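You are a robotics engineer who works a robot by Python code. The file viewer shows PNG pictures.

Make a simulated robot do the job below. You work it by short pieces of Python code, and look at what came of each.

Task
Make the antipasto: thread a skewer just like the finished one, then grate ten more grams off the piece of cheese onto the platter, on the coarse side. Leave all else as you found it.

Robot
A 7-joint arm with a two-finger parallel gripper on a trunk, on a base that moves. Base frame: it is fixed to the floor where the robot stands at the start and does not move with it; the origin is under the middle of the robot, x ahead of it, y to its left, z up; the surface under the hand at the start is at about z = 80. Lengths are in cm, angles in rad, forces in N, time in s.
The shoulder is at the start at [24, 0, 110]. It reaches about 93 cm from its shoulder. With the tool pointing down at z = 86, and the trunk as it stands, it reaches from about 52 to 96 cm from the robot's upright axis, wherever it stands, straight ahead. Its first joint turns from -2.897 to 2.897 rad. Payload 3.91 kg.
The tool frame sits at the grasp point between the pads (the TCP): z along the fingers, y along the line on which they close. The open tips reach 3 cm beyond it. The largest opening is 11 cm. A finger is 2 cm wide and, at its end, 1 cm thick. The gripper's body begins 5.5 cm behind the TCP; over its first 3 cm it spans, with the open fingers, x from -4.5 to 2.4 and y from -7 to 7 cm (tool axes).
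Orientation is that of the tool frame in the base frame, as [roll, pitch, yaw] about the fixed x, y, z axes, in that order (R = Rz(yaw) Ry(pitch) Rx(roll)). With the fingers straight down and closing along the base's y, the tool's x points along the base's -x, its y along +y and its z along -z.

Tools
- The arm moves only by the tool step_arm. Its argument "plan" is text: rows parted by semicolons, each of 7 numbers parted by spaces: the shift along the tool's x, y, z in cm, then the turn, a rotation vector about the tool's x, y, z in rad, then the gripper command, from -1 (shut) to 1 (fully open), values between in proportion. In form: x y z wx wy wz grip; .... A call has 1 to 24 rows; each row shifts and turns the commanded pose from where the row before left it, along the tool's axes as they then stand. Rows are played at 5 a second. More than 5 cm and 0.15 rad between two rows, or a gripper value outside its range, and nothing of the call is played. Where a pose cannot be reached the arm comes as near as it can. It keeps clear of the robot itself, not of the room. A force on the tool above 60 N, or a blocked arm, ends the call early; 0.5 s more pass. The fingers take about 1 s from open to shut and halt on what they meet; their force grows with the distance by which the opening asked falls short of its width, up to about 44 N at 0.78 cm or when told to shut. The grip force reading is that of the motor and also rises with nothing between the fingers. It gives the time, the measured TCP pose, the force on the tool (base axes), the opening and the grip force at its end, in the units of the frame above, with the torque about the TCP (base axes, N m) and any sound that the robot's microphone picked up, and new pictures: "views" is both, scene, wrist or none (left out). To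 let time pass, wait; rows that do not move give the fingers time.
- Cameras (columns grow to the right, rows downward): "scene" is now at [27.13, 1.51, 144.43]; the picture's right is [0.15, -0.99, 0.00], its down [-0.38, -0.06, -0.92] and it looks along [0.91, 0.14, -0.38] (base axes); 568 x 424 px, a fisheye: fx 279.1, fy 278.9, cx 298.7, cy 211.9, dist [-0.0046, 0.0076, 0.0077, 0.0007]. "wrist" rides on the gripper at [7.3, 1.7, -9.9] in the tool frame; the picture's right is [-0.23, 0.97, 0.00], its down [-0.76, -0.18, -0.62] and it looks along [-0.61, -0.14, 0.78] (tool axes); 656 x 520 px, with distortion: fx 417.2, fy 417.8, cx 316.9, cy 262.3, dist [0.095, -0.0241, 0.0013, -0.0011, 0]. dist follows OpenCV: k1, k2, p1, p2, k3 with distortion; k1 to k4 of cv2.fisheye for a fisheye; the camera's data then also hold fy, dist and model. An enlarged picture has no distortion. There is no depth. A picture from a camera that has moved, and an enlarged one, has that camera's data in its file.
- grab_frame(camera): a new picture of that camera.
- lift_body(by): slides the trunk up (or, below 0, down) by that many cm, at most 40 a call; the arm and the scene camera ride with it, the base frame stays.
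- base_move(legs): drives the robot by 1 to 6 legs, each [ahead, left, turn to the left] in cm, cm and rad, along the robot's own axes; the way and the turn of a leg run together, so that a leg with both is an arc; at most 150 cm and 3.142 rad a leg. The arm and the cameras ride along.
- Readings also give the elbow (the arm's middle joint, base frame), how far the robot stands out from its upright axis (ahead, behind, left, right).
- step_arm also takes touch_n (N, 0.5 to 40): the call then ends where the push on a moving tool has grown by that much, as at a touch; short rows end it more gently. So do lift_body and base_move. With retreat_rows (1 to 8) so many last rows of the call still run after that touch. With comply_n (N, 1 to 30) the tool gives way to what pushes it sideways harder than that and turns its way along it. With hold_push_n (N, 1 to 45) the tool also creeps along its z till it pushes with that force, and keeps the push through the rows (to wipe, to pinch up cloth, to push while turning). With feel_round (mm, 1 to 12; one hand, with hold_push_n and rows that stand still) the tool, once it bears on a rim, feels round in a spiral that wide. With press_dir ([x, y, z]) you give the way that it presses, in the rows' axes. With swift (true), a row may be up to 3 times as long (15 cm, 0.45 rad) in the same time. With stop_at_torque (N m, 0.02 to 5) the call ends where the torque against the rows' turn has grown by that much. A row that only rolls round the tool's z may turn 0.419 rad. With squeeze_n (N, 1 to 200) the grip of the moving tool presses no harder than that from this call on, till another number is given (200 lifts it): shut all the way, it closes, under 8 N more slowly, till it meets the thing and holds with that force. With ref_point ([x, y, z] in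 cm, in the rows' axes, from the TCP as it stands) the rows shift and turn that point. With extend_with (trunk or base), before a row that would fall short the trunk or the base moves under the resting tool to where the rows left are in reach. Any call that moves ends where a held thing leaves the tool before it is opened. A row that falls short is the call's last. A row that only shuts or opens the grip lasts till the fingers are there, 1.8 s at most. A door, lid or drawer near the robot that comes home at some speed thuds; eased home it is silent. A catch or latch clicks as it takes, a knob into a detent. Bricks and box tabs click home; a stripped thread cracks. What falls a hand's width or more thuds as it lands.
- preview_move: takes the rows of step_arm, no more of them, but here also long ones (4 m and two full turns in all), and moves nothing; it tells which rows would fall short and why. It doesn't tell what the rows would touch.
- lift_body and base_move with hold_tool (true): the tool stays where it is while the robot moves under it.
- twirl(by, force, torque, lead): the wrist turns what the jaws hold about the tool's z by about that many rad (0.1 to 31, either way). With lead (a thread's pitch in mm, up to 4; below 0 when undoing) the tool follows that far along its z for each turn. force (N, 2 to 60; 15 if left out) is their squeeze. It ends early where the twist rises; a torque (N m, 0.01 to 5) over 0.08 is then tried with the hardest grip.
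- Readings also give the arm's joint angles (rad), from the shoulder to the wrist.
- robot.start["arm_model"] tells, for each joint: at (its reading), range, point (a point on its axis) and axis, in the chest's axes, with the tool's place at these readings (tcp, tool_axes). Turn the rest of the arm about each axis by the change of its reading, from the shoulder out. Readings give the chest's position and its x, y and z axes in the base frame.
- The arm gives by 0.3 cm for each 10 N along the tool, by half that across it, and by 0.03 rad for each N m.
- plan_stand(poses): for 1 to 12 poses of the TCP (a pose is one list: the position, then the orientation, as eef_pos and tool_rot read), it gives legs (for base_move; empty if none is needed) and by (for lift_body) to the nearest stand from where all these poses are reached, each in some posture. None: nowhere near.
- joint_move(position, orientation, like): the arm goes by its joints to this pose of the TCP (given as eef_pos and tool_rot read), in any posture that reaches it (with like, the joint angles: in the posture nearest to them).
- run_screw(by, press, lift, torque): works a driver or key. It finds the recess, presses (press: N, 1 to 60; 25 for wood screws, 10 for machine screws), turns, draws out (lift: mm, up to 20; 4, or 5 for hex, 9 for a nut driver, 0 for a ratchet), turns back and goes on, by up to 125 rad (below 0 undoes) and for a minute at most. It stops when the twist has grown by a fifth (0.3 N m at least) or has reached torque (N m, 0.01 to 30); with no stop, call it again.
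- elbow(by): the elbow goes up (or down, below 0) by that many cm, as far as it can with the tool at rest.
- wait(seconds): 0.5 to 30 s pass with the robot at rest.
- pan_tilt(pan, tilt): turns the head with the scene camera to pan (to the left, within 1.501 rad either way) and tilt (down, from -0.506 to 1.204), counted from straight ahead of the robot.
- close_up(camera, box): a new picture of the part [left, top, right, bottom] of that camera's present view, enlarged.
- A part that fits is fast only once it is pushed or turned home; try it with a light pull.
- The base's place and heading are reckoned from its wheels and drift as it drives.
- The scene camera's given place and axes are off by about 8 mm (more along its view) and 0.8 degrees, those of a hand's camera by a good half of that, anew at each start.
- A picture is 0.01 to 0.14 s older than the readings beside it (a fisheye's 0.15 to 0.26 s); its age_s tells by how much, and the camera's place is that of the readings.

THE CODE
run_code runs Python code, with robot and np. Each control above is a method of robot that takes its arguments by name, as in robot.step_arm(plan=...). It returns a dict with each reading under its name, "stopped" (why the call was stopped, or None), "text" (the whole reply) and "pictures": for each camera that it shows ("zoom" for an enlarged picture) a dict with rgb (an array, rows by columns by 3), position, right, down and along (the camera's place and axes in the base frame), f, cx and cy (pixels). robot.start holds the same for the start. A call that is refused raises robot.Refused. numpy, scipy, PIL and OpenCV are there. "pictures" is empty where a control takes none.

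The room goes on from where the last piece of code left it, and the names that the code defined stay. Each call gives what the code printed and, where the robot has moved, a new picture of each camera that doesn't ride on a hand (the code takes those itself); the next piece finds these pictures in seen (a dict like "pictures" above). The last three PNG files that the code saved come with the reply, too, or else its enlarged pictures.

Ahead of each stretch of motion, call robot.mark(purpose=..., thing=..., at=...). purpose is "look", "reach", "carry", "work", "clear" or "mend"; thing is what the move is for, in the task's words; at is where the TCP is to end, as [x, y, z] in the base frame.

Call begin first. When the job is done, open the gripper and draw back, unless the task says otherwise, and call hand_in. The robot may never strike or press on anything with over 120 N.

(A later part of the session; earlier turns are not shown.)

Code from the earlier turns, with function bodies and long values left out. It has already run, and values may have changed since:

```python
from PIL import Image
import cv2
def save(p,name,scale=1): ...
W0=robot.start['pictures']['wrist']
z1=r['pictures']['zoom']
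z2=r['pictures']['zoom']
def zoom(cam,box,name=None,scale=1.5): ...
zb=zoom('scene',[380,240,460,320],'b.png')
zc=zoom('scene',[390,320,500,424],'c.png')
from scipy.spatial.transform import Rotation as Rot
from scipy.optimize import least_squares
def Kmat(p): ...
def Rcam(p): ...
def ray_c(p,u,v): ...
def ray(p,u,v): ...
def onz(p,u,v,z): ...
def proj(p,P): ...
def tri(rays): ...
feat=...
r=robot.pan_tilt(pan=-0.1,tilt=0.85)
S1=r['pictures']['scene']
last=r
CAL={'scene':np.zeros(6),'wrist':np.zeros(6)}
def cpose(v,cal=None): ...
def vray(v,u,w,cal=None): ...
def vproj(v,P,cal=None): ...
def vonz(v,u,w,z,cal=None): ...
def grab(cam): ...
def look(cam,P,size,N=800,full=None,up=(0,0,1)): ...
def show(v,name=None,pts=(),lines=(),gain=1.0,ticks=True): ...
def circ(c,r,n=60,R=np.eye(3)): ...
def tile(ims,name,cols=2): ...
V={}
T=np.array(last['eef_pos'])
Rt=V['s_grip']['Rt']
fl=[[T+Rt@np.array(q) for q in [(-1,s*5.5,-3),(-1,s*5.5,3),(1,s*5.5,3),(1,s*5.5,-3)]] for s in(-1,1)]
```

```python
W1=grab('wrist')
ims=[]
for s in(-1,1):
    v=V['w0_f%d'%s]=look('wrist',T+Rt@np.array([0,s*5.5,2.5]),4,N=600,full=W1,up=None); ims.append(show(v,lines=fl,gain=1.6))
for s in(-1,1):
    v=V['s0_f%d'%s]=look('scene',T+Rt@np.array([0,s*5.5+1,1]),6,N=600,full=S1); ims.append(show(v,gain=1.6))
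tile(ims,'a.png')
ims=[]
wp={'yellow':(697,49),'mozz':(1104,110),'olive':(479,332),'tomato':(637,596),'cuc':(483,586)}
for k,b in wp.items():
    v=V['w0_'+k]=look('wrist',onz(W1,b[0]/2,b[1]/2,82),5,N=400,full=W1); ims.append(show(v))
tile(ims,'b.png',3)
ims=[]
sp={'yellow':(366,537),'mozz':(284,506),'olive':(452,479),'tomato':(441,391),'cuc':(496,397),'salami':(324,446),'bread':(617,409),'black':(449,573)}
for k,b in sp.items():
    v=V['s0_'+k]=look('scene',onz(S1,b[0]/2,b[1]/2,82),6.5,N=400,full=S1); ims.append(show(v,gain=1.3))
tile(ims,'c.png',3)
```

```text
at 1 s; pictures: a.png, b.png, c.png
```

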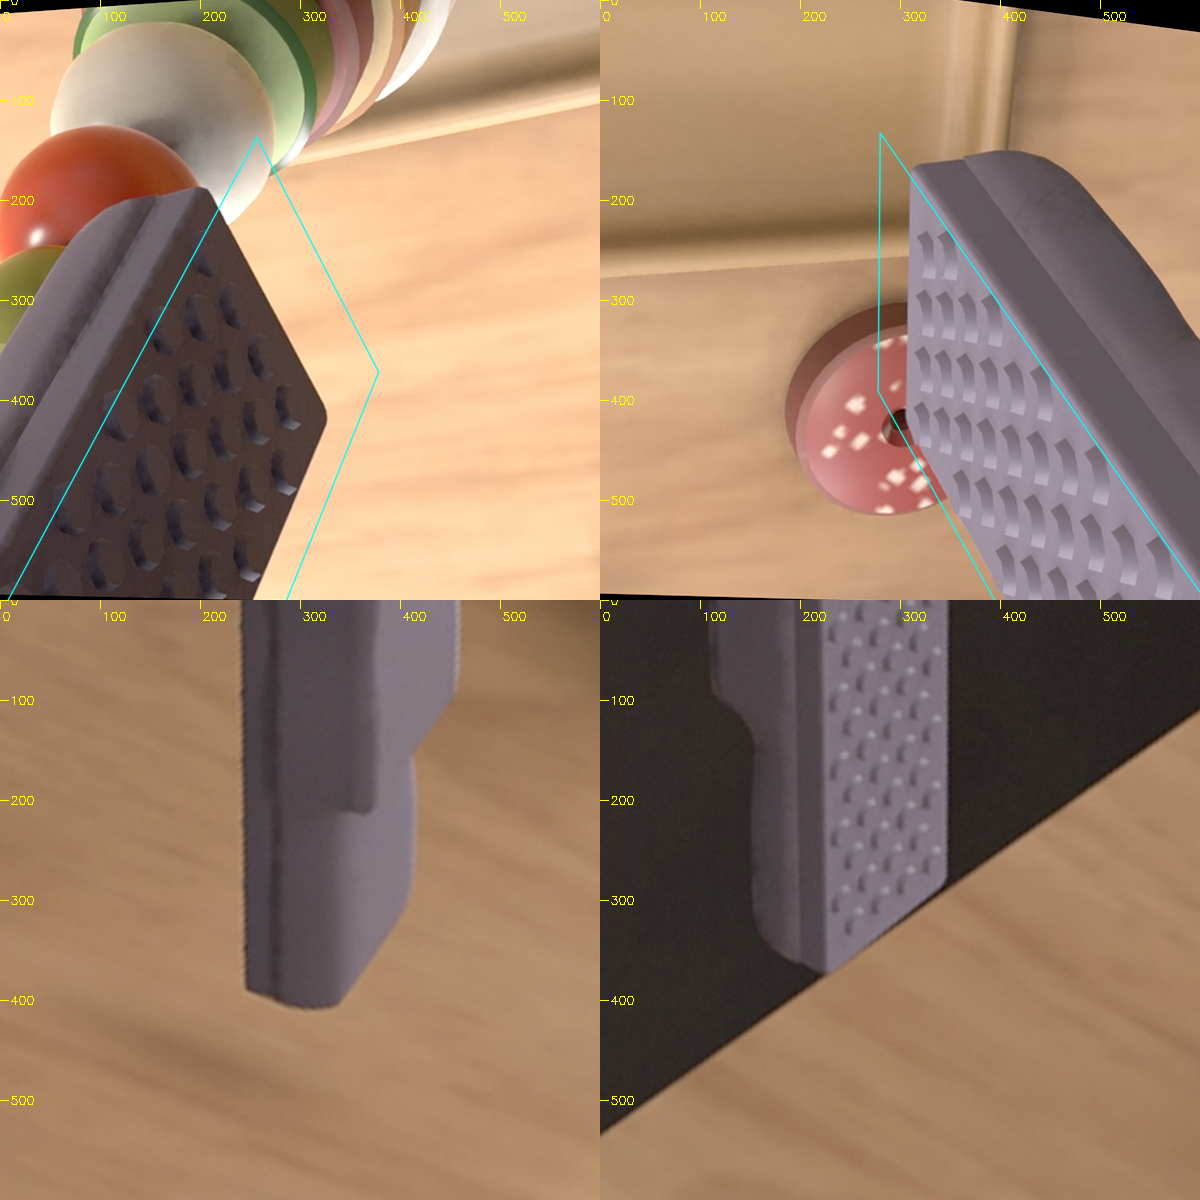

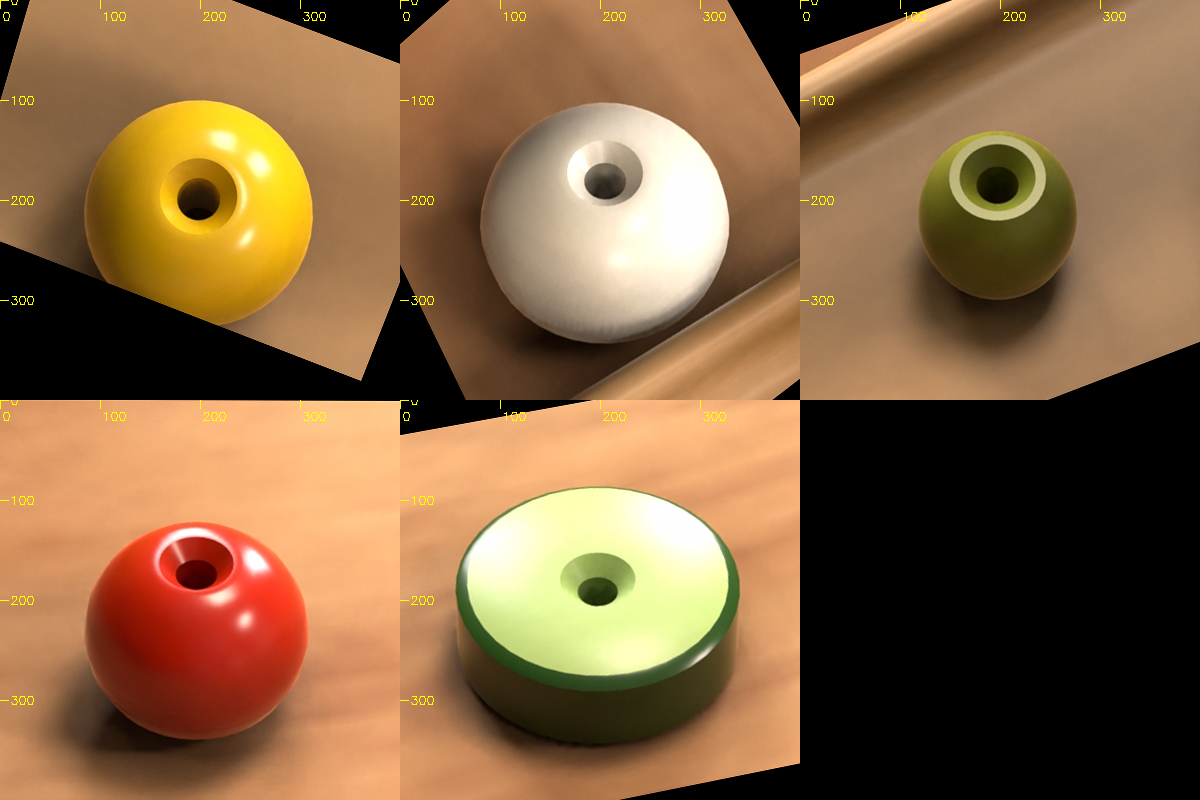

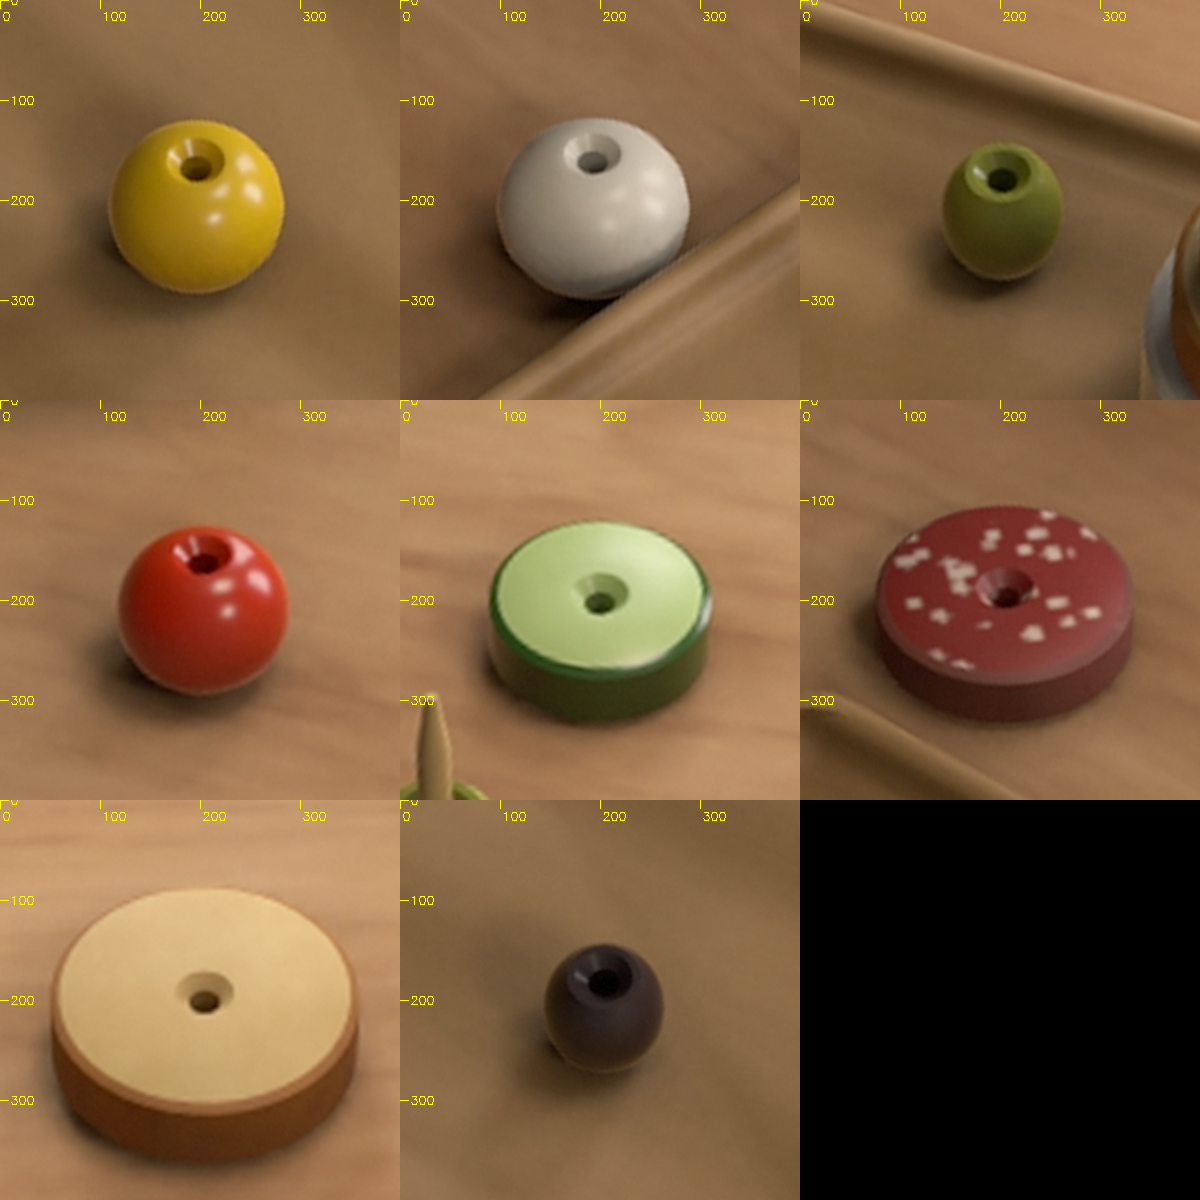

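```python
OBS=[]  # (view, name, u, v)
def ob(vn,name,u,w): 
    global OBS
    OBS=[o for o in OBS if not(o[0]==vn and o[1]==name)]+[(vn,name,u,w)]
for k,p in dict(yellow=(198.5,196.5),mozz=(205,173),olive=(197.5,177),tomato=(196,162.5),cuc=(198,179)).items(): ob('w0_'+k,k,*p)
for k,p in dict(yellow=(196,160),mozz=(192.5,154),olive=(202,171.5),tomato=(203,154),cuc=(200,193),salami=(205,187),bread=(205,193),black=(204,175)).items(): ob('s0_'+k,k,*p)
ob('s_holder','holder',406,361); ob('s_sk','sktip',611,579)
for n in V: V[n]['gap']=11.0
ob('w0_f-1',('f',1,-1),204,183);ob('w0_f-1',('f',-1,-1),329,416);ob('w0_f1',('f',1,1),311,165);ob('w0_f1',('f',-1,1),306,440)
ob('s0_f-1',('f',1,-1),246,391);ob('s0_f1',('f',1,1),226,376);ob('s0_f1',('f',-1,1),347,281)
ob('w0_f1','salami',302,427)
PT={}; FG=np.array([0,1.,3.,0]); ZPRI={}
def bundle(verbose=True):
    global FG
    names=sorted({o[1] for o in OBS if isinstance(o[1],str)})
    for n in names:
        if n not in PT:
            o=[o for o in OBS if o[1]==n][0]; PT[n]=vonz(V[o[0]],o[2],o[3],82) if not n.startswith('T_') else np.zeros(3)
    x0=np.r_[CAL['scene'],CAL['wrist'],FG,np.concatenate([PT[n] for n in names])]
    def res(x,detail=False):
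        cal={'scene':x[:6],'wrist':x[6:12]}; fg=x[12:16]; P=dict(zip(names,x[16:].reshape(-1,3))); out=[];det=[]
        for vn,n,u,w in OBS:
            v=V[vn]
            if isinstance(n,str): Q=v['tcp']+v['Rt']@P[n] if n.startswith('T_') else P[n]
            else: Q=v['tcp']+v['Rt']@np.array([fg[0]+n[1]*fg[1],n[2]*(v['gap']/2+fg[3]),fg[2]])
            d=np.linalg.norm(Q-v['pos']); e=(vproj(v,Q,cal)-[u,w])/v['f']*d
            out+=list(e/np.hypot(0.03,0.0007*d)); det.append((vn,n,e))
        if detail: return det
        out+=list(x[:6]/[.8,.8,1.2,.014,.014,.014])+list(x[6:12]/[.45,.45,.7,.008,.008,.008])+list((fg-[0,1,3,0])/[.03,.06,.1,.03])
        for n in names:
            if not n.startswith('T_'):
                z,s=ZPRI.get(n,(82,30)); out.append((P[n][2]-z)/s)
        for a,b,dz,s in ZREL:
            if a in P and b in P: out.append((P[a][2]-P[b][2]-dz)/s)
        return np.array(out)
    sol=least_squares(res,x0,x_scale='jac',loss='soft_l1',f_scale=2.5); x=sol.x
    sd=np.sqrt(np.diag(np.linalg.pinv(sol.jac.T@sol.jac)))
    CAL['scene']=x[:6];CAL['wrist']=x[6:12];FG=x[12:16]
    for i,n in enumerate(names): PT[n]=x[16+3*i:19+3*i]
    if verbose:
        print('scene',x[:6],sd[:6]);print('wrist',x[6:12],sd[6:12]);print('finger',FG,'cost',sol.cost,'n',len(OBS))
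        for i,n in enumerate(names): print(' ',n,PT[n],sd[16+3*i:19+3*i])
        print([(a,b,np.round(e,2)) for a,b,e in res(x,True) if np.linalg.norm(e)>0.09])
ZREL=[('salami','cuc',0,.2),('bread','cuc',0.15,.2),('holder','cuc',1.8,.2),('mozz','tomato',0,.2)]
bundle()
AM=robot.start['arm_model']; Q0=np.array(AM['at']); QR=np.array(AM['range']); AP=np.array(AM['point']); AA=np.array(AM['axis']); AA/=np.linalg.norm(AA,axis=1)[:,None]
def fk(q,chest=None,full=False):
    R=np.eye(3);t=np.zeros(3);pts=[];axs=[]
    for i in range(7):
        pts.append(R@AP[i]+t);axs.append(R@AA[i])
        Ri=Rot.from_rotvec(AA[i]*(q[i]-Q0[i])).as_matrix(); t=R@(AP[i]-Ri@AP[i])+t; R=R@Ri
    c=np.array(last['chest position'] if chest is None else chest); C=np.array(last['chest axes']).T
    p=c+C@(R@np.array(AM['tcp'])+t); Rr=C@R@np.array(AM['tool_axes']).T
    return (p,Rr,c+np.array(pts)@C.T,np.array(axs)@C.T) if full else (p,Rr)
def ik(p,R,q,chest=None,it=60):
    q=np.array(q,float); mid=QR.mean(1); half=(QR[:,1]-QR[:,0])/2
    for k in range(it):
        P,Rr,pts,axs=fk(q,chest,True)
        e=np.r_[(p-P)/30,Rot.from_matrix(R@Rr.T).as_rotvec()]
        J=np.vstack([np.cross(axs,P-pts).T/30,axs.T]); Jp=J.T@np.linalg.inv(J@J.T+1e-3*np.eye(6))
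        g=-((q-mid)/half)**9*0.1 if k<it-15 else 0*q
        dq=Jp@e+(np.eye(7)-Jp@J)@g; dq*=min(1,0.2/max(1e-9,abs(dq).max())); q=np.clip(q+dq,QR[:,0],QR[:,1])
    return q,np.linalg.norm(e)*30
def ori(az,th):
    """az: way (deg) the tool's x points when upright; th: lean (deg) of the fingers toward that way"""
    az,th=np.radians([az,th]); a=np.array([np.cos(az),np.sin(az),0]); k=np.array([0,0,1.])
    z=np.sin(th)*a-np.cos(th)*k; x=np.cos(th)*a+np.sin(th)*k
    return np.array([x,np.cross(z,x),z]).T
def trace(poses,q=None,chest=None):
    q=np.array(last['joint angles'] if q is None else q)
    for name,p,R in poses:
        p0,R0=fk(q,chest); rv=Rot.from_matrix(R@R0.T).as_rotvec(); worst=0
        for s in np.linspace(0,1,9)[1:]:
            q,e=ik(p0+(np.array(p)-p0)*s,Rot.from_rotvec(rv*s).as_matrix()@R0,q,chest,30); worst=max(worst,e)
        print(name,q.round(2),'err %.2f worst %.2f'%(e,worst),'elbow',fk(q,chest,True)[2][3].round(0))
    return q
def at(p,R,g=(0,0,2.3)): return np.array(p,float)-R@np.array(g,float),R
trace([('skewer',*at([54,24,82],ori(-92,-30))),('up',*at([54,20,100],ori(-92,0))),('holder',*at([54,-38,89],ori(-90,60))),('bread',*at([78,-11,81],ori(-90,30))),('thread',*at([54,-38,97],ori(-90,30))),('down',*at([54,-38,84],ori(-90,30))),('salami',*at([76,33,81],ori(-90,30))),('mozz',*at([65,37,81],ori(-90,30))),('tomato',*at([84,15,81],ori(-90,30)))])
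```

```text
scene [ 0.839  0.421  1.065 -0.007  0.006 -0.005] [0.303 0.341 0.522 0.006 0.007 0.003]
wrist [ 0.145 -0.416  0.704 -0.003 -0.003 -0.006] [0.098 0.107 0.115 0.006 0.006 0.003]
finger [-0.001  0.987  2.967  0.005] cost 4.940693240282579 n 23
  black [54.524 12.089 82.   ] [15.136  7.279 30.   ]
  bread [ 77.787 -10.264  81.674] [0.414 0.435 0.476]
  cuc [81.927  6.839 81.524] [0.387 0.262 0.432]
  holder [ 54.314 -37.347  83.324] [0.259 0.825 0.476]
  mozz [64.514 35.991 82.752] [0.198 0.23  0.427]
  olive [67.152 12.104 83.056] [0.195 0.158 0.338]
  salami [75.079 32.078 81.537] [0.342 0.222 0.482]
  sktip [52.474 16.762 82.   ] [14.057  9.738 30.   ]
  tomato [83.713 15.068 82.674] [0.417 0.194 0.425]
  yellow [59.052 22.668 83.487] [0.141 0.095 0.326]
[]
skewer [-1.53  1.74  1.91  2.38  2.06  1.61  0.7 ] err 0.00 worst 0.00 elbow [ 29.  36. 115.]
up [-1.75  1.82  1.31  2.22  1.21  1.62  1.1 ] err 0.00 worst 0.00 elbow [ 21.  35. 120.]
holder [-0.65  1.24  1.72  2.28  2.01  0.63 -0.11] err 0.00 worst 0.00 elbow [53. 18. 98.]
bread [-0.82  1.44  1.68  1.62  1.31  1.1   0.88] err 0.00 worst 0.00 elbow [ 51.  24. 105.]
thread [-0.36  1.67  1.43  2.14  1.54  1.12 -0.25] err 0.00 worst 0.00 elbow [ 59.   9. 114.]
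down [-0.36  1.44  1.68  2.15  1.86  1.04 -0.26] err 0.00 worst 0.00 elbow [ 59.   9. 105.]
salami [-1.11  1.45  1.63  0.8   1.12  1.61  1.9 ] err 0.00 worst 0.00 elbow [ 43.  30. 105.]
mozz [-1.44  1.52  1.75  1.16  1.05  1.55  1.91] err 0.00 worst 0.00 elbow [ 32.  35. 107.]
tomato [-0.93  1.48  1.69  1.02  1.06  1.39  1.56] err 0.00 worst 0.00 elbow [ 48.  27. 106.]
at 1 s; pictures: none, as the robot has not moved
```

```python
def pose(): return np.array(last['eef_pos'],float),Rot.from_euler('xyz',last['tool_rot']).as_matrix()
GAP=11.0
def g2c(g): return float(np.clip(g/5.5-1,-1,1))
def rows_from(ps,Rs,gs,p0=None,R0=None):
    p,R=pose() if p0 is None else (p0,R0); out=[]
    for P,Q,g in zip(ps,Rs,gs):
        out.append(list(R.T@(P-p))+list(Rot.from_matrix(R.T@Q).as_rotvec())+[g2c(g)]); p,R=P,Q
    return out
def txt(rows): return '; '.join(' '.join('%.4f'%x for x in r) for r in rows)
def path(wps,gap=None,v=4.0,w=0.13,blend=4.0,ease=True,gspan=(0,0.8)):
    """smooth rows through the waypoints (p,R); corners rounded by blend cm"""
    P=[pose()]+[(np.array(a,float),b) for a,b in wps]; ps=[];qs=[];ds=0.02
    for (a,Ra),(b,Rb) in zip(P[:-1],P[1:]):
        rv=Rot.from_matrix(Rb@Ra.T).as_rotvec(); n=max(2,int(max(np.linalg.norm(b-a)/v,np.linalg.norm(rv)/w)/ds)); s=np.arange(n)/n
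        ps.append(a+np.outer(s,b-a)); qs.append((Rot.from_rotvec(np.outer(s,rv))*Rot.from_matrix(Ra)).as_quat())
    ps=np.vstack(ps+[P[-1][0]]); qs=np.vstack(qs+[Rot.from_matrix(P[-1][1]).as_quat()])
    for i in range(1,len(qs)):
        if qs[i]@qs[i-1]<0: qs[i]*=-1
    X=np.c_[ps,qs]; k=int(blend/v/ds) if len(wps)>1 else 0
    if k>0:
        X=np.vstack([np.repeat(X[:1],2*k,0),X,np.repeat(X[-1:],2*k,0)]); ker=np.ones(2*k+1)/(2*k+1)
        X=np.array([np.convolve(X[:,j],ker,'valid') for j in range(7)]).T
    rr=Rot.from_quat(X[:,3:]); c=np.r_[0,np.cumsum(np.maximum(np.linalg.norm(np.diff(X[:,:3],axis=0),axis=1)/v,(rr[1:]*rr[:-1].inv()).magnitude()/w)+1e-9)]
    n=max(1,int(np.ceil(c[-1]-1e-6))); wt=np.ones(n)
    if ease and n>=2: wt=np.r_[0.45,np.ones(n-1),0.55,0.2]
    t=np.cumsum(wt)/wt.sum()*c[-1]; Y=np.array([np.interp(t,c,X[:,j]) for j in range(7)]).T
    g1=GAP if gap is None else gap; s=np.clip((np.arange(1,len(t)+1)/len(t)-gspan[0])/(gspan[1]-gspan[0]),0,1)
    return rows_from(Y[:,:3],Rot.from_quat(Y[:,3:]).as_matrix(),GAP+(g1-GAP)*s)
LOG=[]
def brief(r):
    skip=('joint angles','elbow','trunk','robot x','stands','chest','head')
    print(' | '.join(l for l in r['text'].split('\n') if not l.startswith(skip)))
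def play(rows,quiet=False,**kw):
    global last,GAP
    for i in range(0,len(rows),24):
        last=robot.step_arm(plan=txt(rows[i:i+24]),**kw); LOG.append(last); GAP=(rows[i:i+24][-1][6]+1)*5.5
        if last['stopped']: print('STOPPED',last['stopped']); break
    if not quiet: brief(last)
    return last
def preview(rows): print(len(rows),'rows:',robot.preview_move(plan=txt(rows[:24]))['text'])
B=vonz(V['s_sk'],191,206,82.1); Tp=vonz(V['s_sk'],611,579,82.1); d=(Tp-B)/np.linalg.norm(Tp-B); print(B,Tp,np.linalg.norm(Tp-B),np.degrees(np.arctan2(d[1],d[0])))
azs=np.degrees(np.arctan2(d[1],d[0])); Rs=ori(azs,-30); G=B+7.2*d
pre=at(G,Rs,(0,0,2.5+4.5)); print(pre[0])
rows=path([pre],gap=3.5); preview(rows); print(np.array(rows))
V['s_model']=look('scene',[64.7,6.3,88],18,full=S1); show(V['s_model'],'a.png',gain=1.3)
```

```text
[53.291 31.654 82.1  ] [52.427 16.73  82.1  ] 14.949476243307332 -93.31335999151557
[52.672 20.972 88.162]
15 rows: every row is in reach
[[ 0.262  0.025  0.594 -0.013 -0.014 -0.05   0.886]
 [ 0.598  0.069  1.313 -0.03  -0.032 -0.112  0.773]
 [ 0.63   0.098  1.296 -0.03  -0.032 -0.112  0.659]
 [ 0.658  0.132  1.279 -0.03  -0.032 -0.112  0.545]
 [ 0.682  0.169  1.262 -0.03  -0.032 -0.112  0.432]
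 [ 0.7    0.209  1.246 -0.03  -0.032 -0.112  0.318]
 [ 0.714  0.251  1.23  -0.03  -0.032 -0.112  0.205]
 [ 0.722  0.294  1.216 -0.03  -0.032 -0.112  0.091]
 [ 0.725  0.339  1.202 -0.03  -0.032 -0.112 -0.023]
 [ 0.722  0.384  1.19  -0.03  -0.032 -0.112 -0.136]
 [ 0.715  0.429  1.179 -0.03  -0.032 -0.112 -0.25 ]
 [ 0.701  0.473  1.17  -0.03  -0.032 -0.112 -0.364]
 [ 0.683  0.516  1.163 -0.03  -0.032 -0.112 -0.364]
 [ 0.363  0.306  0.637 -0.016 -0.017 -0.062 -0.364]
 [ 0.129  0.115  0.231 -0.006 -0.006 -0.022 -0.364]]
at 1 s; pictures: scene, a.png
```

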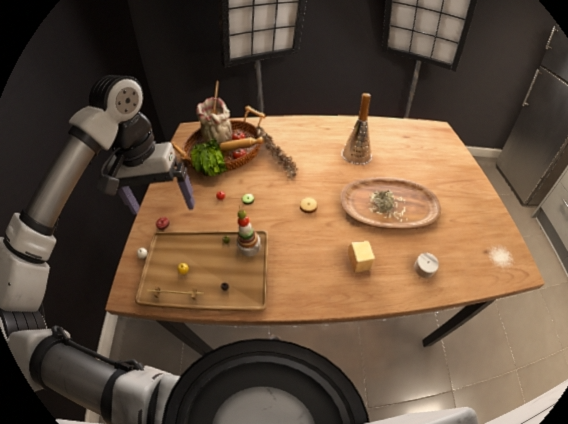

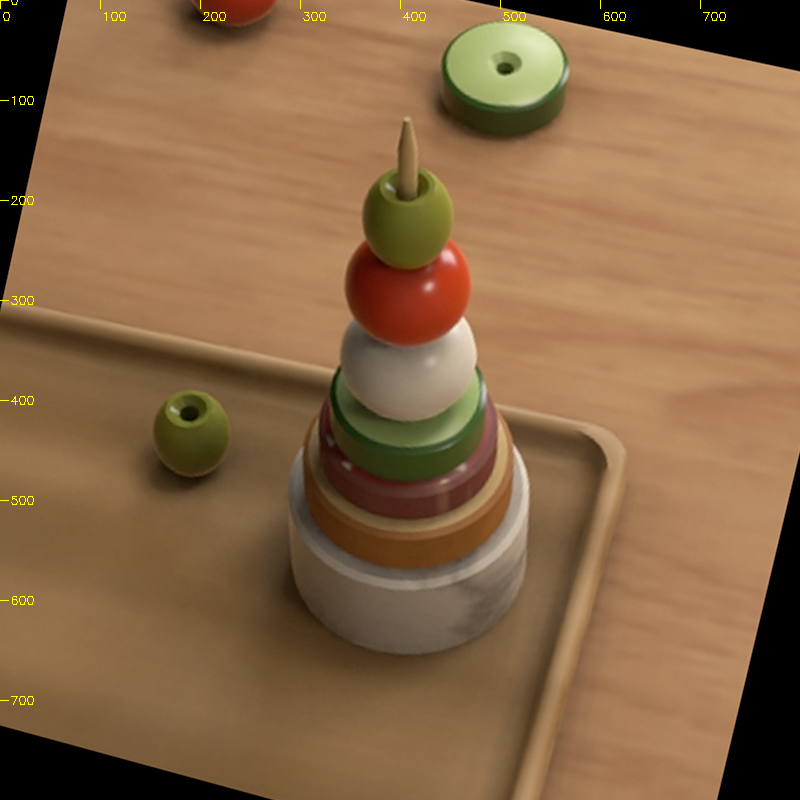

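```python
V['s_cheese']=look('scene',[58.8,-20.5,82],14,full=S1); V['s_platter']=look('scene',[75.5,-35.5,81],34,full=S1); V['s_grater']=look('scene',[100.5,-31,89],24,full=S1)
robot.mark(purpose='reach',thing='bare skewer',at=list(at(G,Rs,(0,0,2.5))[0]))
play(rows); print(pose()[0]-pre[0],Rot.from_matrix(pose()[1]@Rs.T).as_rotvec(),last['joint angles'],last['chest position'])
W=grab('wrist'); save(W,'a.png',1.5); S=grab('scene')
T,Rt=pose()
V['s1_sk']=look('scene',[53,23,85],22,full=S); show(V['s1_sk'],'b.png',gain=1.3)
```

```text
t: 4.8 | eef_pos: [52.77, 20.93, 88.05] | tool_rot: [-3.135, 0.521, -1.627] | contact_force: [-0.4, -0.2, -1.0] | torque: [0.0, 0.01, 0.03] | finger_gap: 3.52 | finger_force: 0.0 | joints allow a turn about the tool's z of: [1.571, -3.84]
[ 0.098 -0.042 -0.112] [-0.003 -0.006 -0.002] [-1.569, 1.738, 1.777, 2.47, 1.976, 1.703, 0.712] [13.94, -0.02, 109.96]
at 5 s; pictures: scene, a.png, b.png
```

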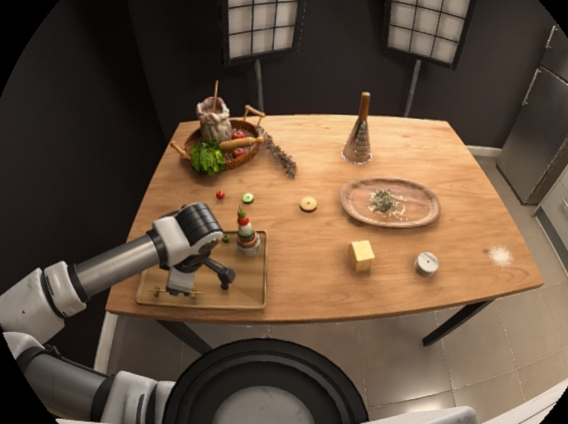

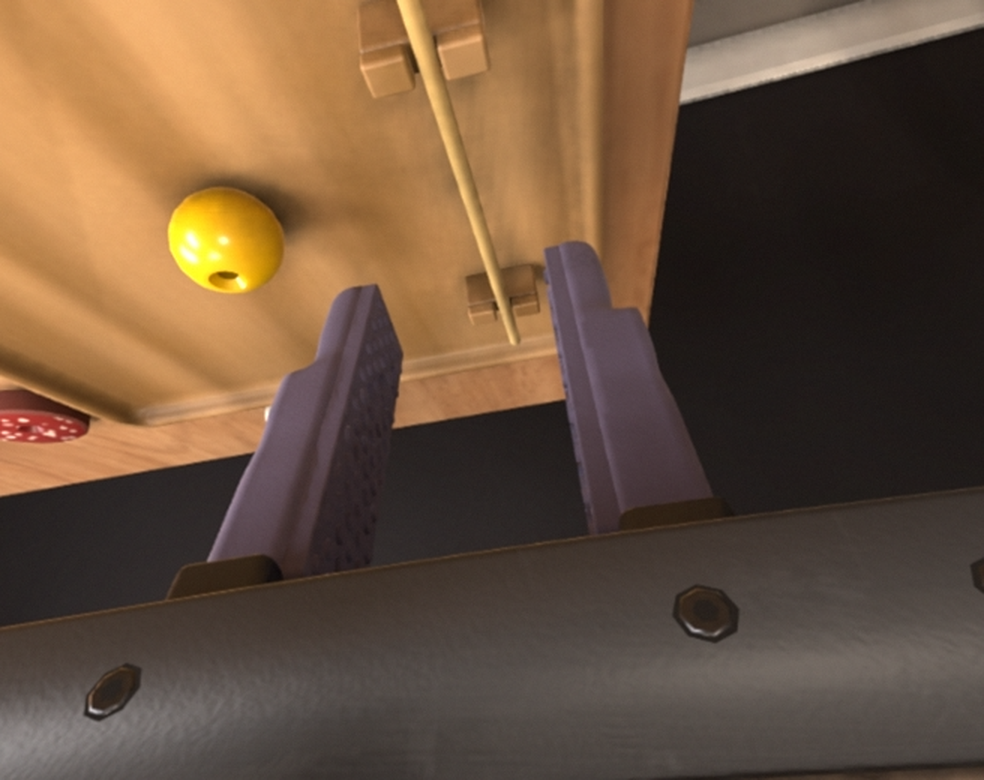

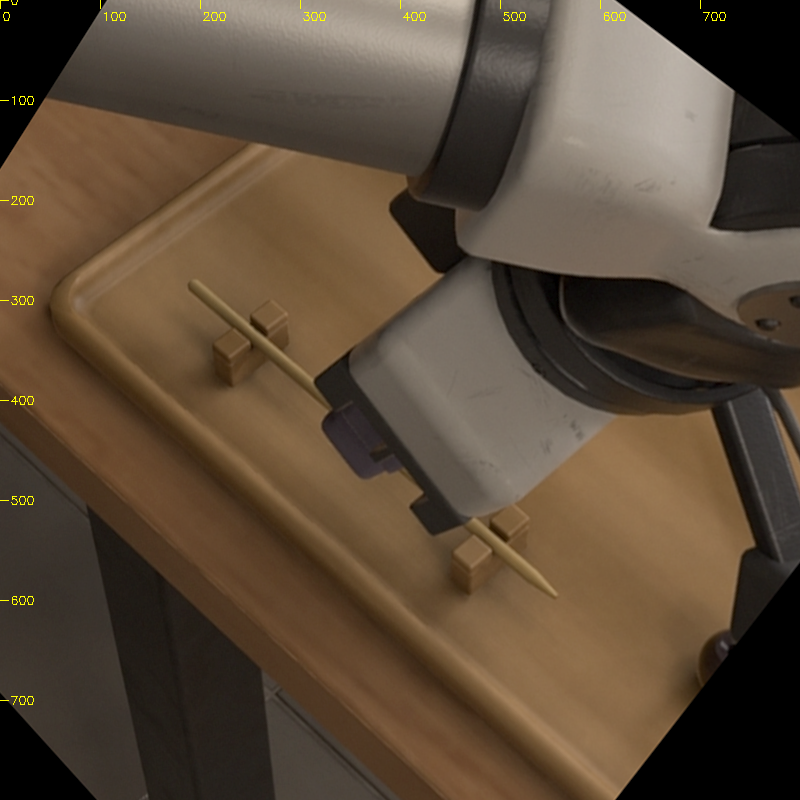

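```python
_look=look
def look(*a,**k):
    v=_look(*a,**k); v['gap']=last['finger_gap']; return v
ims=[]
for n,P,sz in [('yellow',PT['yellow']-[0,0,.8],4),('salami',PT['salami'],5),('restB',B+2*d,5),('restT',B+11.5*d-[0,0,.3],5),('f-1',T+Rt@np.array([0,-1.76,3]),3),('f1',T+Rt@np.array([0,1.76,3]),3)]:
    v=V['w1_'+n]=look('wrist',P,sz,N=500,full=W); ims.append(show(v,gain=1.2,pts=[PT[n]] if n in PT else []))
tile(ims,'a.png',3)
ims=[]
for n,P,sz in [('restB',B+2*d,5),('restT',B+13*d,5)]:
    v=V['s1_'+n]=look('scene',P,sz,N=500,full=S); ims.append(show(v,gain=1.4))
tile(ims,'b.png',2)
tile([show(V['s_cheese']),show(V['s_grater'])],'c.png')
```

```text
at 5 s; pictures: a.png, b.png, c.png
```

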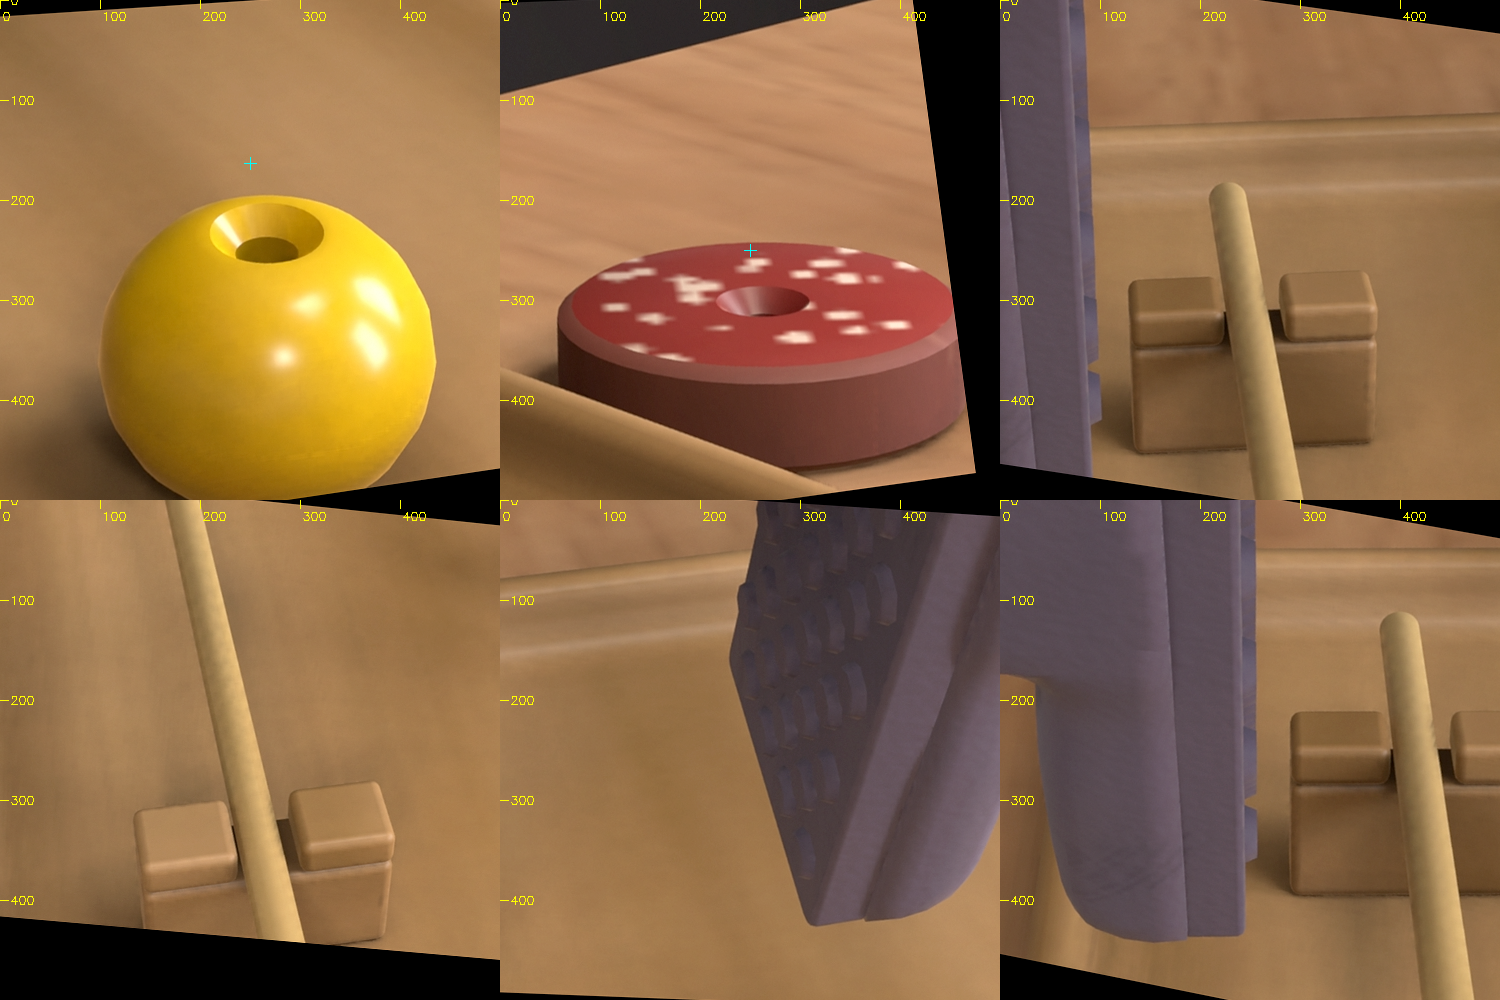

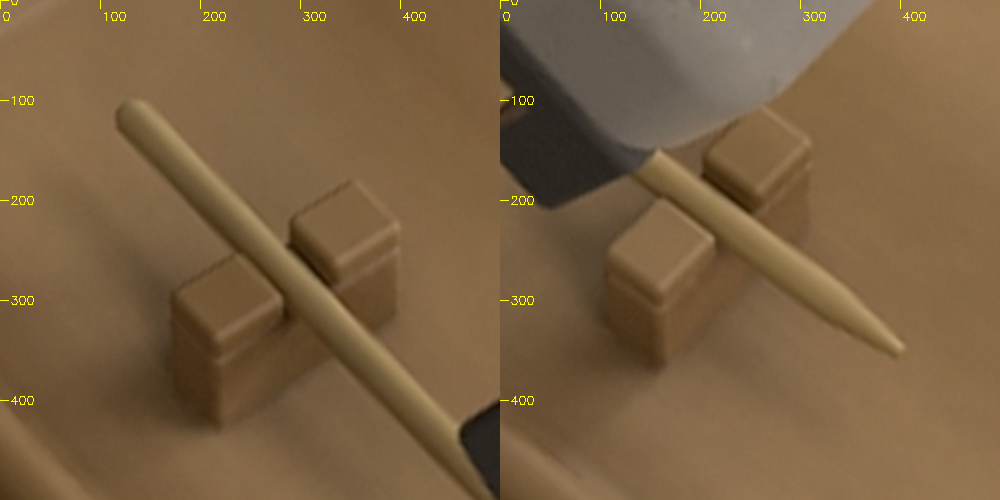

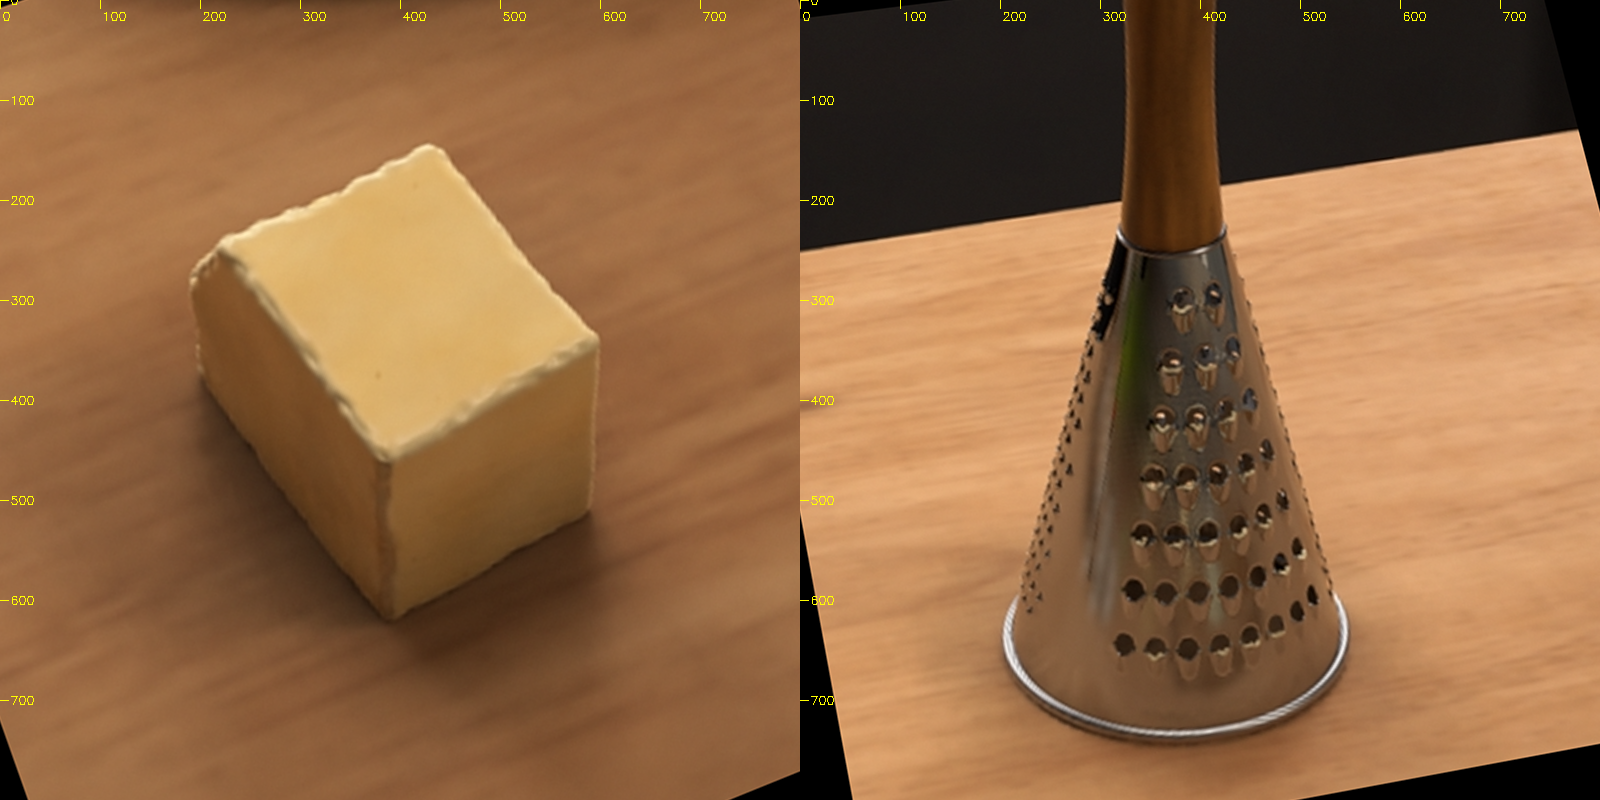

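```python
ob('w1_yellow','yellow',267,232.5);ob('w1_salami','salami',263,301)
ob('w1_restB','rBn',176,294);ob('w1_restB','rBf',327,289);ob('s1_restB','rBn',226,296);ob('s1_restB','rBf',345,222)
ob('w1_restT','rTn',184,330);ob('w1_restT','rTf',341,312);ob('s1_restT','rTn',161,244);ob('s1_restT','rTf',257,149)
ob('w1_restB','skblunt',227.5,199);ob('s1_restB','skblunt',131,113);ob('s1_restT','sktip',402,352)
ob('w1_f-1',('f',1,-1),309,427);ob('w1_f-1',('f',-1,-1),229,158);ob('w1_f1',('f',1,1),245,436)
ZREL+=[('rBn','rBf',0,.02),('rBn','rTn',0,.02),('rBn','rTf',0,.02),('sktip','skblunt',0,.02)]
bundle()
print(vonz(V['w1_restB'],250,447,80.3),vonz(V['w1_restB'],250,447,80.5), tri([vray(V['w1_restB'],133,453),vray(V['s1_restB'],219,426)]))
```

```text
scene [ 0.983  0.531 -0.041 -0.005  0.013 -0.006] [0.265 0.225 0.242 0.004 0.005 0.003]
wrist [ 0.233 -0.358  0.628 -0.004 -0.007 -0.007] [0.065 0.082 0.091 0.003 0.004 0.003]
finger [-0.002  1.012  2.998  0.06 ] cost 49.27353542775271 n 39
  black [54.213 11.72  82.   ] [15.203  7.022 30.   ]
  bread [ 78.389 -11.134  81.071] [0.275 0.186 0.268]
  cuc [82.595  6.393 80.921] [0.182 0.146 0.178]
  holder [ 54.277 -38.937  82.721] [0.268 0.274 0.268]
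  mozz [64.812 36.249 82.08 ] [0.128 0.163 0.222]
  olive [67.463 11.829 82.489] [0.113 0.088 0.167]
  rBf [53.881 29.142 81.961] [0.045 0.116 0.103]
  rBn [52.383 29.248 81.961] [0.043 0.117 0.102]
  rTf [53.249 19.081 81.962] [0.042 0.086 0.104]
  rTn [51.747 19.188 81.963] [0.038 0.087 0.104]
  salami [75.529 32.178 80.982] [0.136 0.153 0.144]
  skblunt [53.256 31.763 81.724] [0.052 0.132 0.116]
  sktip [52.315 16.552 81.724] [0.071 0.086 0.118]
  tomato [84.47  14.813 82.029] [0.217 0.138 0.199]
  yellow [59.209 22.644 82.88 ] [0.054 0.071 0.094]
[('w0_f-1', ('f', 1, -1), array([-0.05, -0.11])), ('w0_f1', ('f', -1, 1), array([-0.01, -0.11])), ('w1_f-1', ('f', 1, -1), array([-0.02, -0.14])), ('w1_f-1', ('f', -1, -1), array([-0.05, -0.22])), ('w1_f1', ('f', 1, 1), array([ 0.  , -0.16]))]
[53.085 28.953 80.3  ] [53.038 28.643 80.5  ] (array([51.925, 28.876, 80.417]), [0.04391218518764065, 0.04391218518762962])
at 5 s; pictures: none, as the robot has not moved
```

```python
for n in ['w0_f1','w1_f1']:
    v=V[n]; print(v['Rt'].T@(v['pos']-v['tcp']), (v['Rt'].T@v['Rn']).T.round(4).tolist())
Z0={'scene':np.zeros(6),'wrist':np.zeros(6)}
for vn,n,u,w in OBS:
    if not isinstance(n,str) and vn[0]=='w':
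        v=V[vn];o,dd=vray(v,u,w,Z0);o=v['Rt'].T@(o-v['tcp']);dd=v['Rt'].T@dd
        print(vn,n,o+dd*(3-o[2])/dd[2], 'pix',proj(W1 if vn[1]=='0' else W,v['pos']+10*(v['Rt']@dd)), {k:v['raw'][k] for k in ('f','cx','cy')},v['raw']['rgb'].shape, v['raw']['position']-v['pos'])
```

```text
[ 7.081  1.722 -9.879] [[-0.2264, 0.974, 0.001], [-0.7619, -0.1765, -0.6232], [-0.6068, -0.1419, 0.7821]]
[ 7.347  1.637 -9.796] [[-0.2258, 0.9742, -0.0042], [-0.7605, -0.179, -0.6242], [-0.6089, -0.1378, 0.7812]]
w0_f-1 ('f', 1, -1) [ 0.773 -6.027  3.   ] pix [144.12  209.923] {'f': 1924.0, 'cx': 1032.9, 'cy': 398.8} (521, 656, 3) [0. 0. 0.]
w0_f-1 ('f', -1, -1) [-1.278 -6.027  3.   ] pix [170.244 254.807] {'f': 1924.0, 'cx': 1032.9, 'cy': 398.8} (521, 656, 3) [0. 0. 0.]
w0_f1 ('f', 1, 1) [0.735 5.721 3.   ] pix [487.151 138.069] {'f': 1686.1, 'cx': -352.1, 'cy': 644.6} (521, 656, 3) [0. 0. 0.]
w0_f1 ('f', -1, 1) [-1.448  5.716  3.   ] pix [485.149 197.885] {'f': 1686.1, 'cx': -352.1, 'cy': 644.6} (521, 656, 3) [0. 0. 0.]
w1_f-1 ('f', 1, -1) [ 1.026 -2.081  3.   ] pix [251.224 188.751] {'f': 2454.0, 'cx': 640.2, 'cy': 511.0} (521, 656, 3) [0. 0. 0.]
w1_f-1 ('f', -1, -1) [-0.999 -2.084  3.   ] pix [268.817 236.127] {'f': 2454.0, 'cx': 640.2, 'cy': 511.0} (521, 656, 3) [0. 0. 0.]
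w1_f1 ('f', 1, 1) [1.015 1.744 3.   ] pix [361.756 165.454] {'f': 2354.4, 'cx': 43.6, 'cy': 612.7} (521, 656, 3) [0. 0. 0.]
at 5 s; pictures: none, as the robot has not moved
```

```python
print('fk',fk(np.array(last['joint angles']),chest=[14,0,110])[0],'eef',last['eef_pos'],'from cam',W['position']-Rt@np.array([7.3,1.7,-9.9]))
print(S['position'],S1['position'],Rot.from_matrix(Rcam(S)@Rcam(S1).T).as_rotvec())
print(vonz(V['s_sk'],611,579,81.7),vonz(V['s1_restT'],402,352,81.7))
def shift(a,b,box):
    l,t,r,bt=box; f=lambda x: cv2.GaussianBlur(cv2.cvtColor(x['rgb'][t:bt,l:r],cv2.COLOR_RGB2GRAY).astype(np.float32),(0,0),1)
    return cv2.findTransformECC(f(a),f(b),np.eye(2,3,dtype=np.float32),cv2.MOTION_TRANSLATION,(3,100,1e-6))[1][:,2]
print(shift(S1,S,(330,90,520,290)))
WP=np.array([7.3,1.7,-9.9]); WR=Rot.from_matrix([V[n]['Rt'].T@V[n]['Rn'] for n in ('w0_f1','w1_f1')]).mean().as_matrix()
SREF=(np.array(S1['position']),Rcam(S1))
STOP={}
def newstop(name,W=None,r=None):
    global CUR
    r=r or last; W=W or grab('wrist'); R=Rot.from_matrix([Rot.from_euler('xyz',r['tool_rot']).as_matrix(),Rcam(W)@WR.T]).mean([2,1]).as_matrix()
    a=np.array(r['eef_pos']);b=W['position']-R@WP; f=fk(np.array(r['joint angles']),chest=[14,0,110])
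    STOP[name]={'p':(2*a+b)/3,'R':R,'d':np.zeros(6),'eef':a,'camp':b,'fk':f,'r':r}; CUR=name
    print('stop',name,'cam-eef',b-a,'fk-eef',f[0]-a,'fkR',Rot.from_matrix(f[1]@R.T).as_rotvec(),'chest',r['chest position'])
def tool(name=None,D=None):
    s=STOP[name or CUR]; d=s['d'] if D is None else D[name]
    return s['p']+d[:3],Rot.from_rotvec(d[3:]).as_matrix()@s['R']
newstop('0',W1,r); newstop('1',W)
for n,v in V.items():
    v['stop']='1' if n[1]=='1' else '0'
    if v['cam']=='scene': v['sp'],v['sR']=SREF
def cpose(v,cal=None):
    c=(cal or CAL)[v['cam']]
    if v['cam']=='wrist':
        p,R=tool(v.get('stop',CUR),(cal or {}).get('D')); o,Rn=p+R@WP,R@WR
    else: o,Rn=v.get('sp',SREF[0]),v.get('sR',SREF[1])
    return o+Rn@c[:3],Rn@Rot.from_rotvec(c[3:6]).as_matrix()@v['Rv']
def look(*a,**k):
    v=_look(*a,**k); v['gap']=last['finger_gap']; v['stop']=CUR; v['sp'],v['sR']=SREF; return v
def bundle(verbose=True,only=None):
    global FG
    names=sorted({o[1] for o in OBS if isinstance(o[1],str)}); stops=sorted({V[o[0]]['stop'] for o in OBS})
    for n in names:
        if n not in PT:
            o=[o for o in OBS if o[1]==n][0]; PT[n]=vonz(V[o[0]],o[2],o[3],ZPRI.get(n,(82,))[0]) if not n.startswith('T_') else np.zeros(3)
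    k=16+3*len(names)
    x0=np.r_[CAL['scene'],CAL['wrist'],FG,np.concatenate([PT[n] for n in names]),np.concatenate([STOP[s]['d'] for s in stops])]
    def res(x,detail=False):
        D=dict(zip(stops,x[k:].reshape(-1,6))); cal={'scene':x[:6],'wrist':x[6:12],'D':D}; fg=x[12:16]; P=dict(zip(names,x[16:k].reshape(-1,3))); out=[];det=[]
        for vn,n,u,w in OBS:
            v=V[vn]
            if isinstance(n,str) and not n.startswith('T_'): Q=P[n]
            else:
                p,R=tool(v['stop'],D); Q=p+R@(P[n] if isinstance(n,str) else np.array([fg[0]+n[1]*fg[1],n[2]*(v['gap']/2+fg[3]),fg[2]]))
            d=np.linalg.norm(Q-v['pos']); e=(vproj(v,Q,cal)-[u,w])/v['f']*d
            out+=list(e/np.hypot(0.02,0.0004*d)); det.append((vn,n,e))
        if detail: return det
        out+=list(x[:6]/[.8,.8,1.2,.014,.014,.014])+list(x[6:12]/[.45,.45,.7,.008,.008,.008])+list((fg-[0,1,3,0.1])/[.03,.06,.06,.06])
        out+=list((x[k:].reshape(-1,6)/[.06,.06,.06,.002,.002,.002]).ravel())
        for n in names:
            if not n.startswith('T_'):
                z,s=ZPRI.get(n,(82,30)); out.append((P[n][2]-z)/s)
            else: out.append(P[n][1]/YPRI.get(n,30))
        for a,b,dz,s in ZREL:
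            if a in P and b in P: out.append((P[a][2]-P[b][2]-dz)/s)
        return np.array(out)
    sol=least_squares(res,x0,x_scale='jac',loss='soft_l1',f_scale=2.5,max_nfev=15); x=sol.x
    sd=np.sqrt(np.diag(np.linalg.pinv(sol.jac.T@sol.jac)))
    CAL['scene']=x[:6];CAL['wrist']=x[6:12];FG=x[12:16]
    for i,n in enumerate(names): PT[n]=x[16+3*i:19+3*i]
    for i,s in enumerate(stops): STOP[s]['d']=x[k+6*i:k+6*i+6]
    if verbose:
        print('scene',x[:6],sd[:6]);print('wrist',x[6:12],sd[6:12]);print('finger',FG,'cost',sol.cost,'n',len(OBS))
        for i,n in enumerate(names):
            if only is None or n in only: print(' ',n,PT[n],sd[16+3*i:19+3*i])
        print('stop',CUR,STOP[CUR]['d'])
        print([(a,b,np.round(e,2)) for a,b,e in res(x,True) if np.linalg.norm(e)>0.07])
YPRI={}
bundle()
print(tri([vray(V['w1_restB'],133,453),vray(V['s1_restB'],219,426)]))
```

```text
fk [52.791 20.994 88.116] eef [52.77, 20.93, 88.05] from cam [52.835 20.937 87.937]
[ 25.46  -0.86 140.06] [ 25.47  -0.86 140.07] [ 0.  0. -0.]
[52.281 16.545 81.7  ] [52.373 16.574 81.7  ]
[-0.146 -0.727]
stop 0 cam-eef [ 0.215  0.013 -0.023] fk-eef [ 0.058 -0.008 -0.078] fkR [0.    0.001 0.   ] chest [13.95, -0.02, 109.98]
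stop 1 cam-eef [ 0.056  0.01  -0.109] fk-eef [0.021 0.064 0.066] fkR [ 0.001 -0.001  0.002] chest [13.94, -0.02, 109.96]
scene [ 1.145  0.657  0.273 -0.003  0.008 -0.005] [0.221 0.215 0.242 0.003 0.004 0.002]
wrist [ 0.202 -0.324  0.693 -0.007 -0.005 -0.007] [0.053 0.065 0.071 0.003 0.003 0.002]
finger [0.002 0.991 3.001 0.075] cost 14.533035516880698 n 39
  black [54.334 11.805 82.   ] [15.3    7.195 30.   ]
  bread [ 78.234 -10.873  81.322] [0.259 0.179 0.26 ]
  cuc [82.458  6.53  81.172] [0.18  0.134 0.167]
  holder [ 54.277 -38.396  82.972] [0.219 0.315 0.26 ]
  mozz [64.706 36.144 82.411] [0.115 0.148 0.185]
  olive [67.41  11.907 82.681] [0.109 0.088 0.141]
  rBf [53.894 29.082 82.206] [0.064 0.099 0.109]
  rBn [52.407 29.18  82.208] [0.064 0.101 0.108]
  rTf [53.268 19.073 82.21 ] [0.06  0.076 0.11 ]
  rTn [51.782 19.174 82.213] [0.06  0.077 0.109]
  salami [75.414 32.164 81.241] [0.144 0.143 0.143]
  skblunt [53.274 31.692 81.971] [0.067 0.111 0.116]
  sktip [52.331 16.545 81.971] [0.07  0.075 0.118]
  tomato [84.304 14.901 82.305] [0.195 0.125 0.17 ]
  yellow [59.181 22.646 83.097] [0.07  0.077 0.101]
stop 1 [0.038 0.018 0.02  0.001 0.    0.   ]
[]
(array([51.954, 28.818, 80.671]), [0.04016501830289644, 0.04016501830290717])
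at 5 s; pictures: none, as the robot has not moved
```

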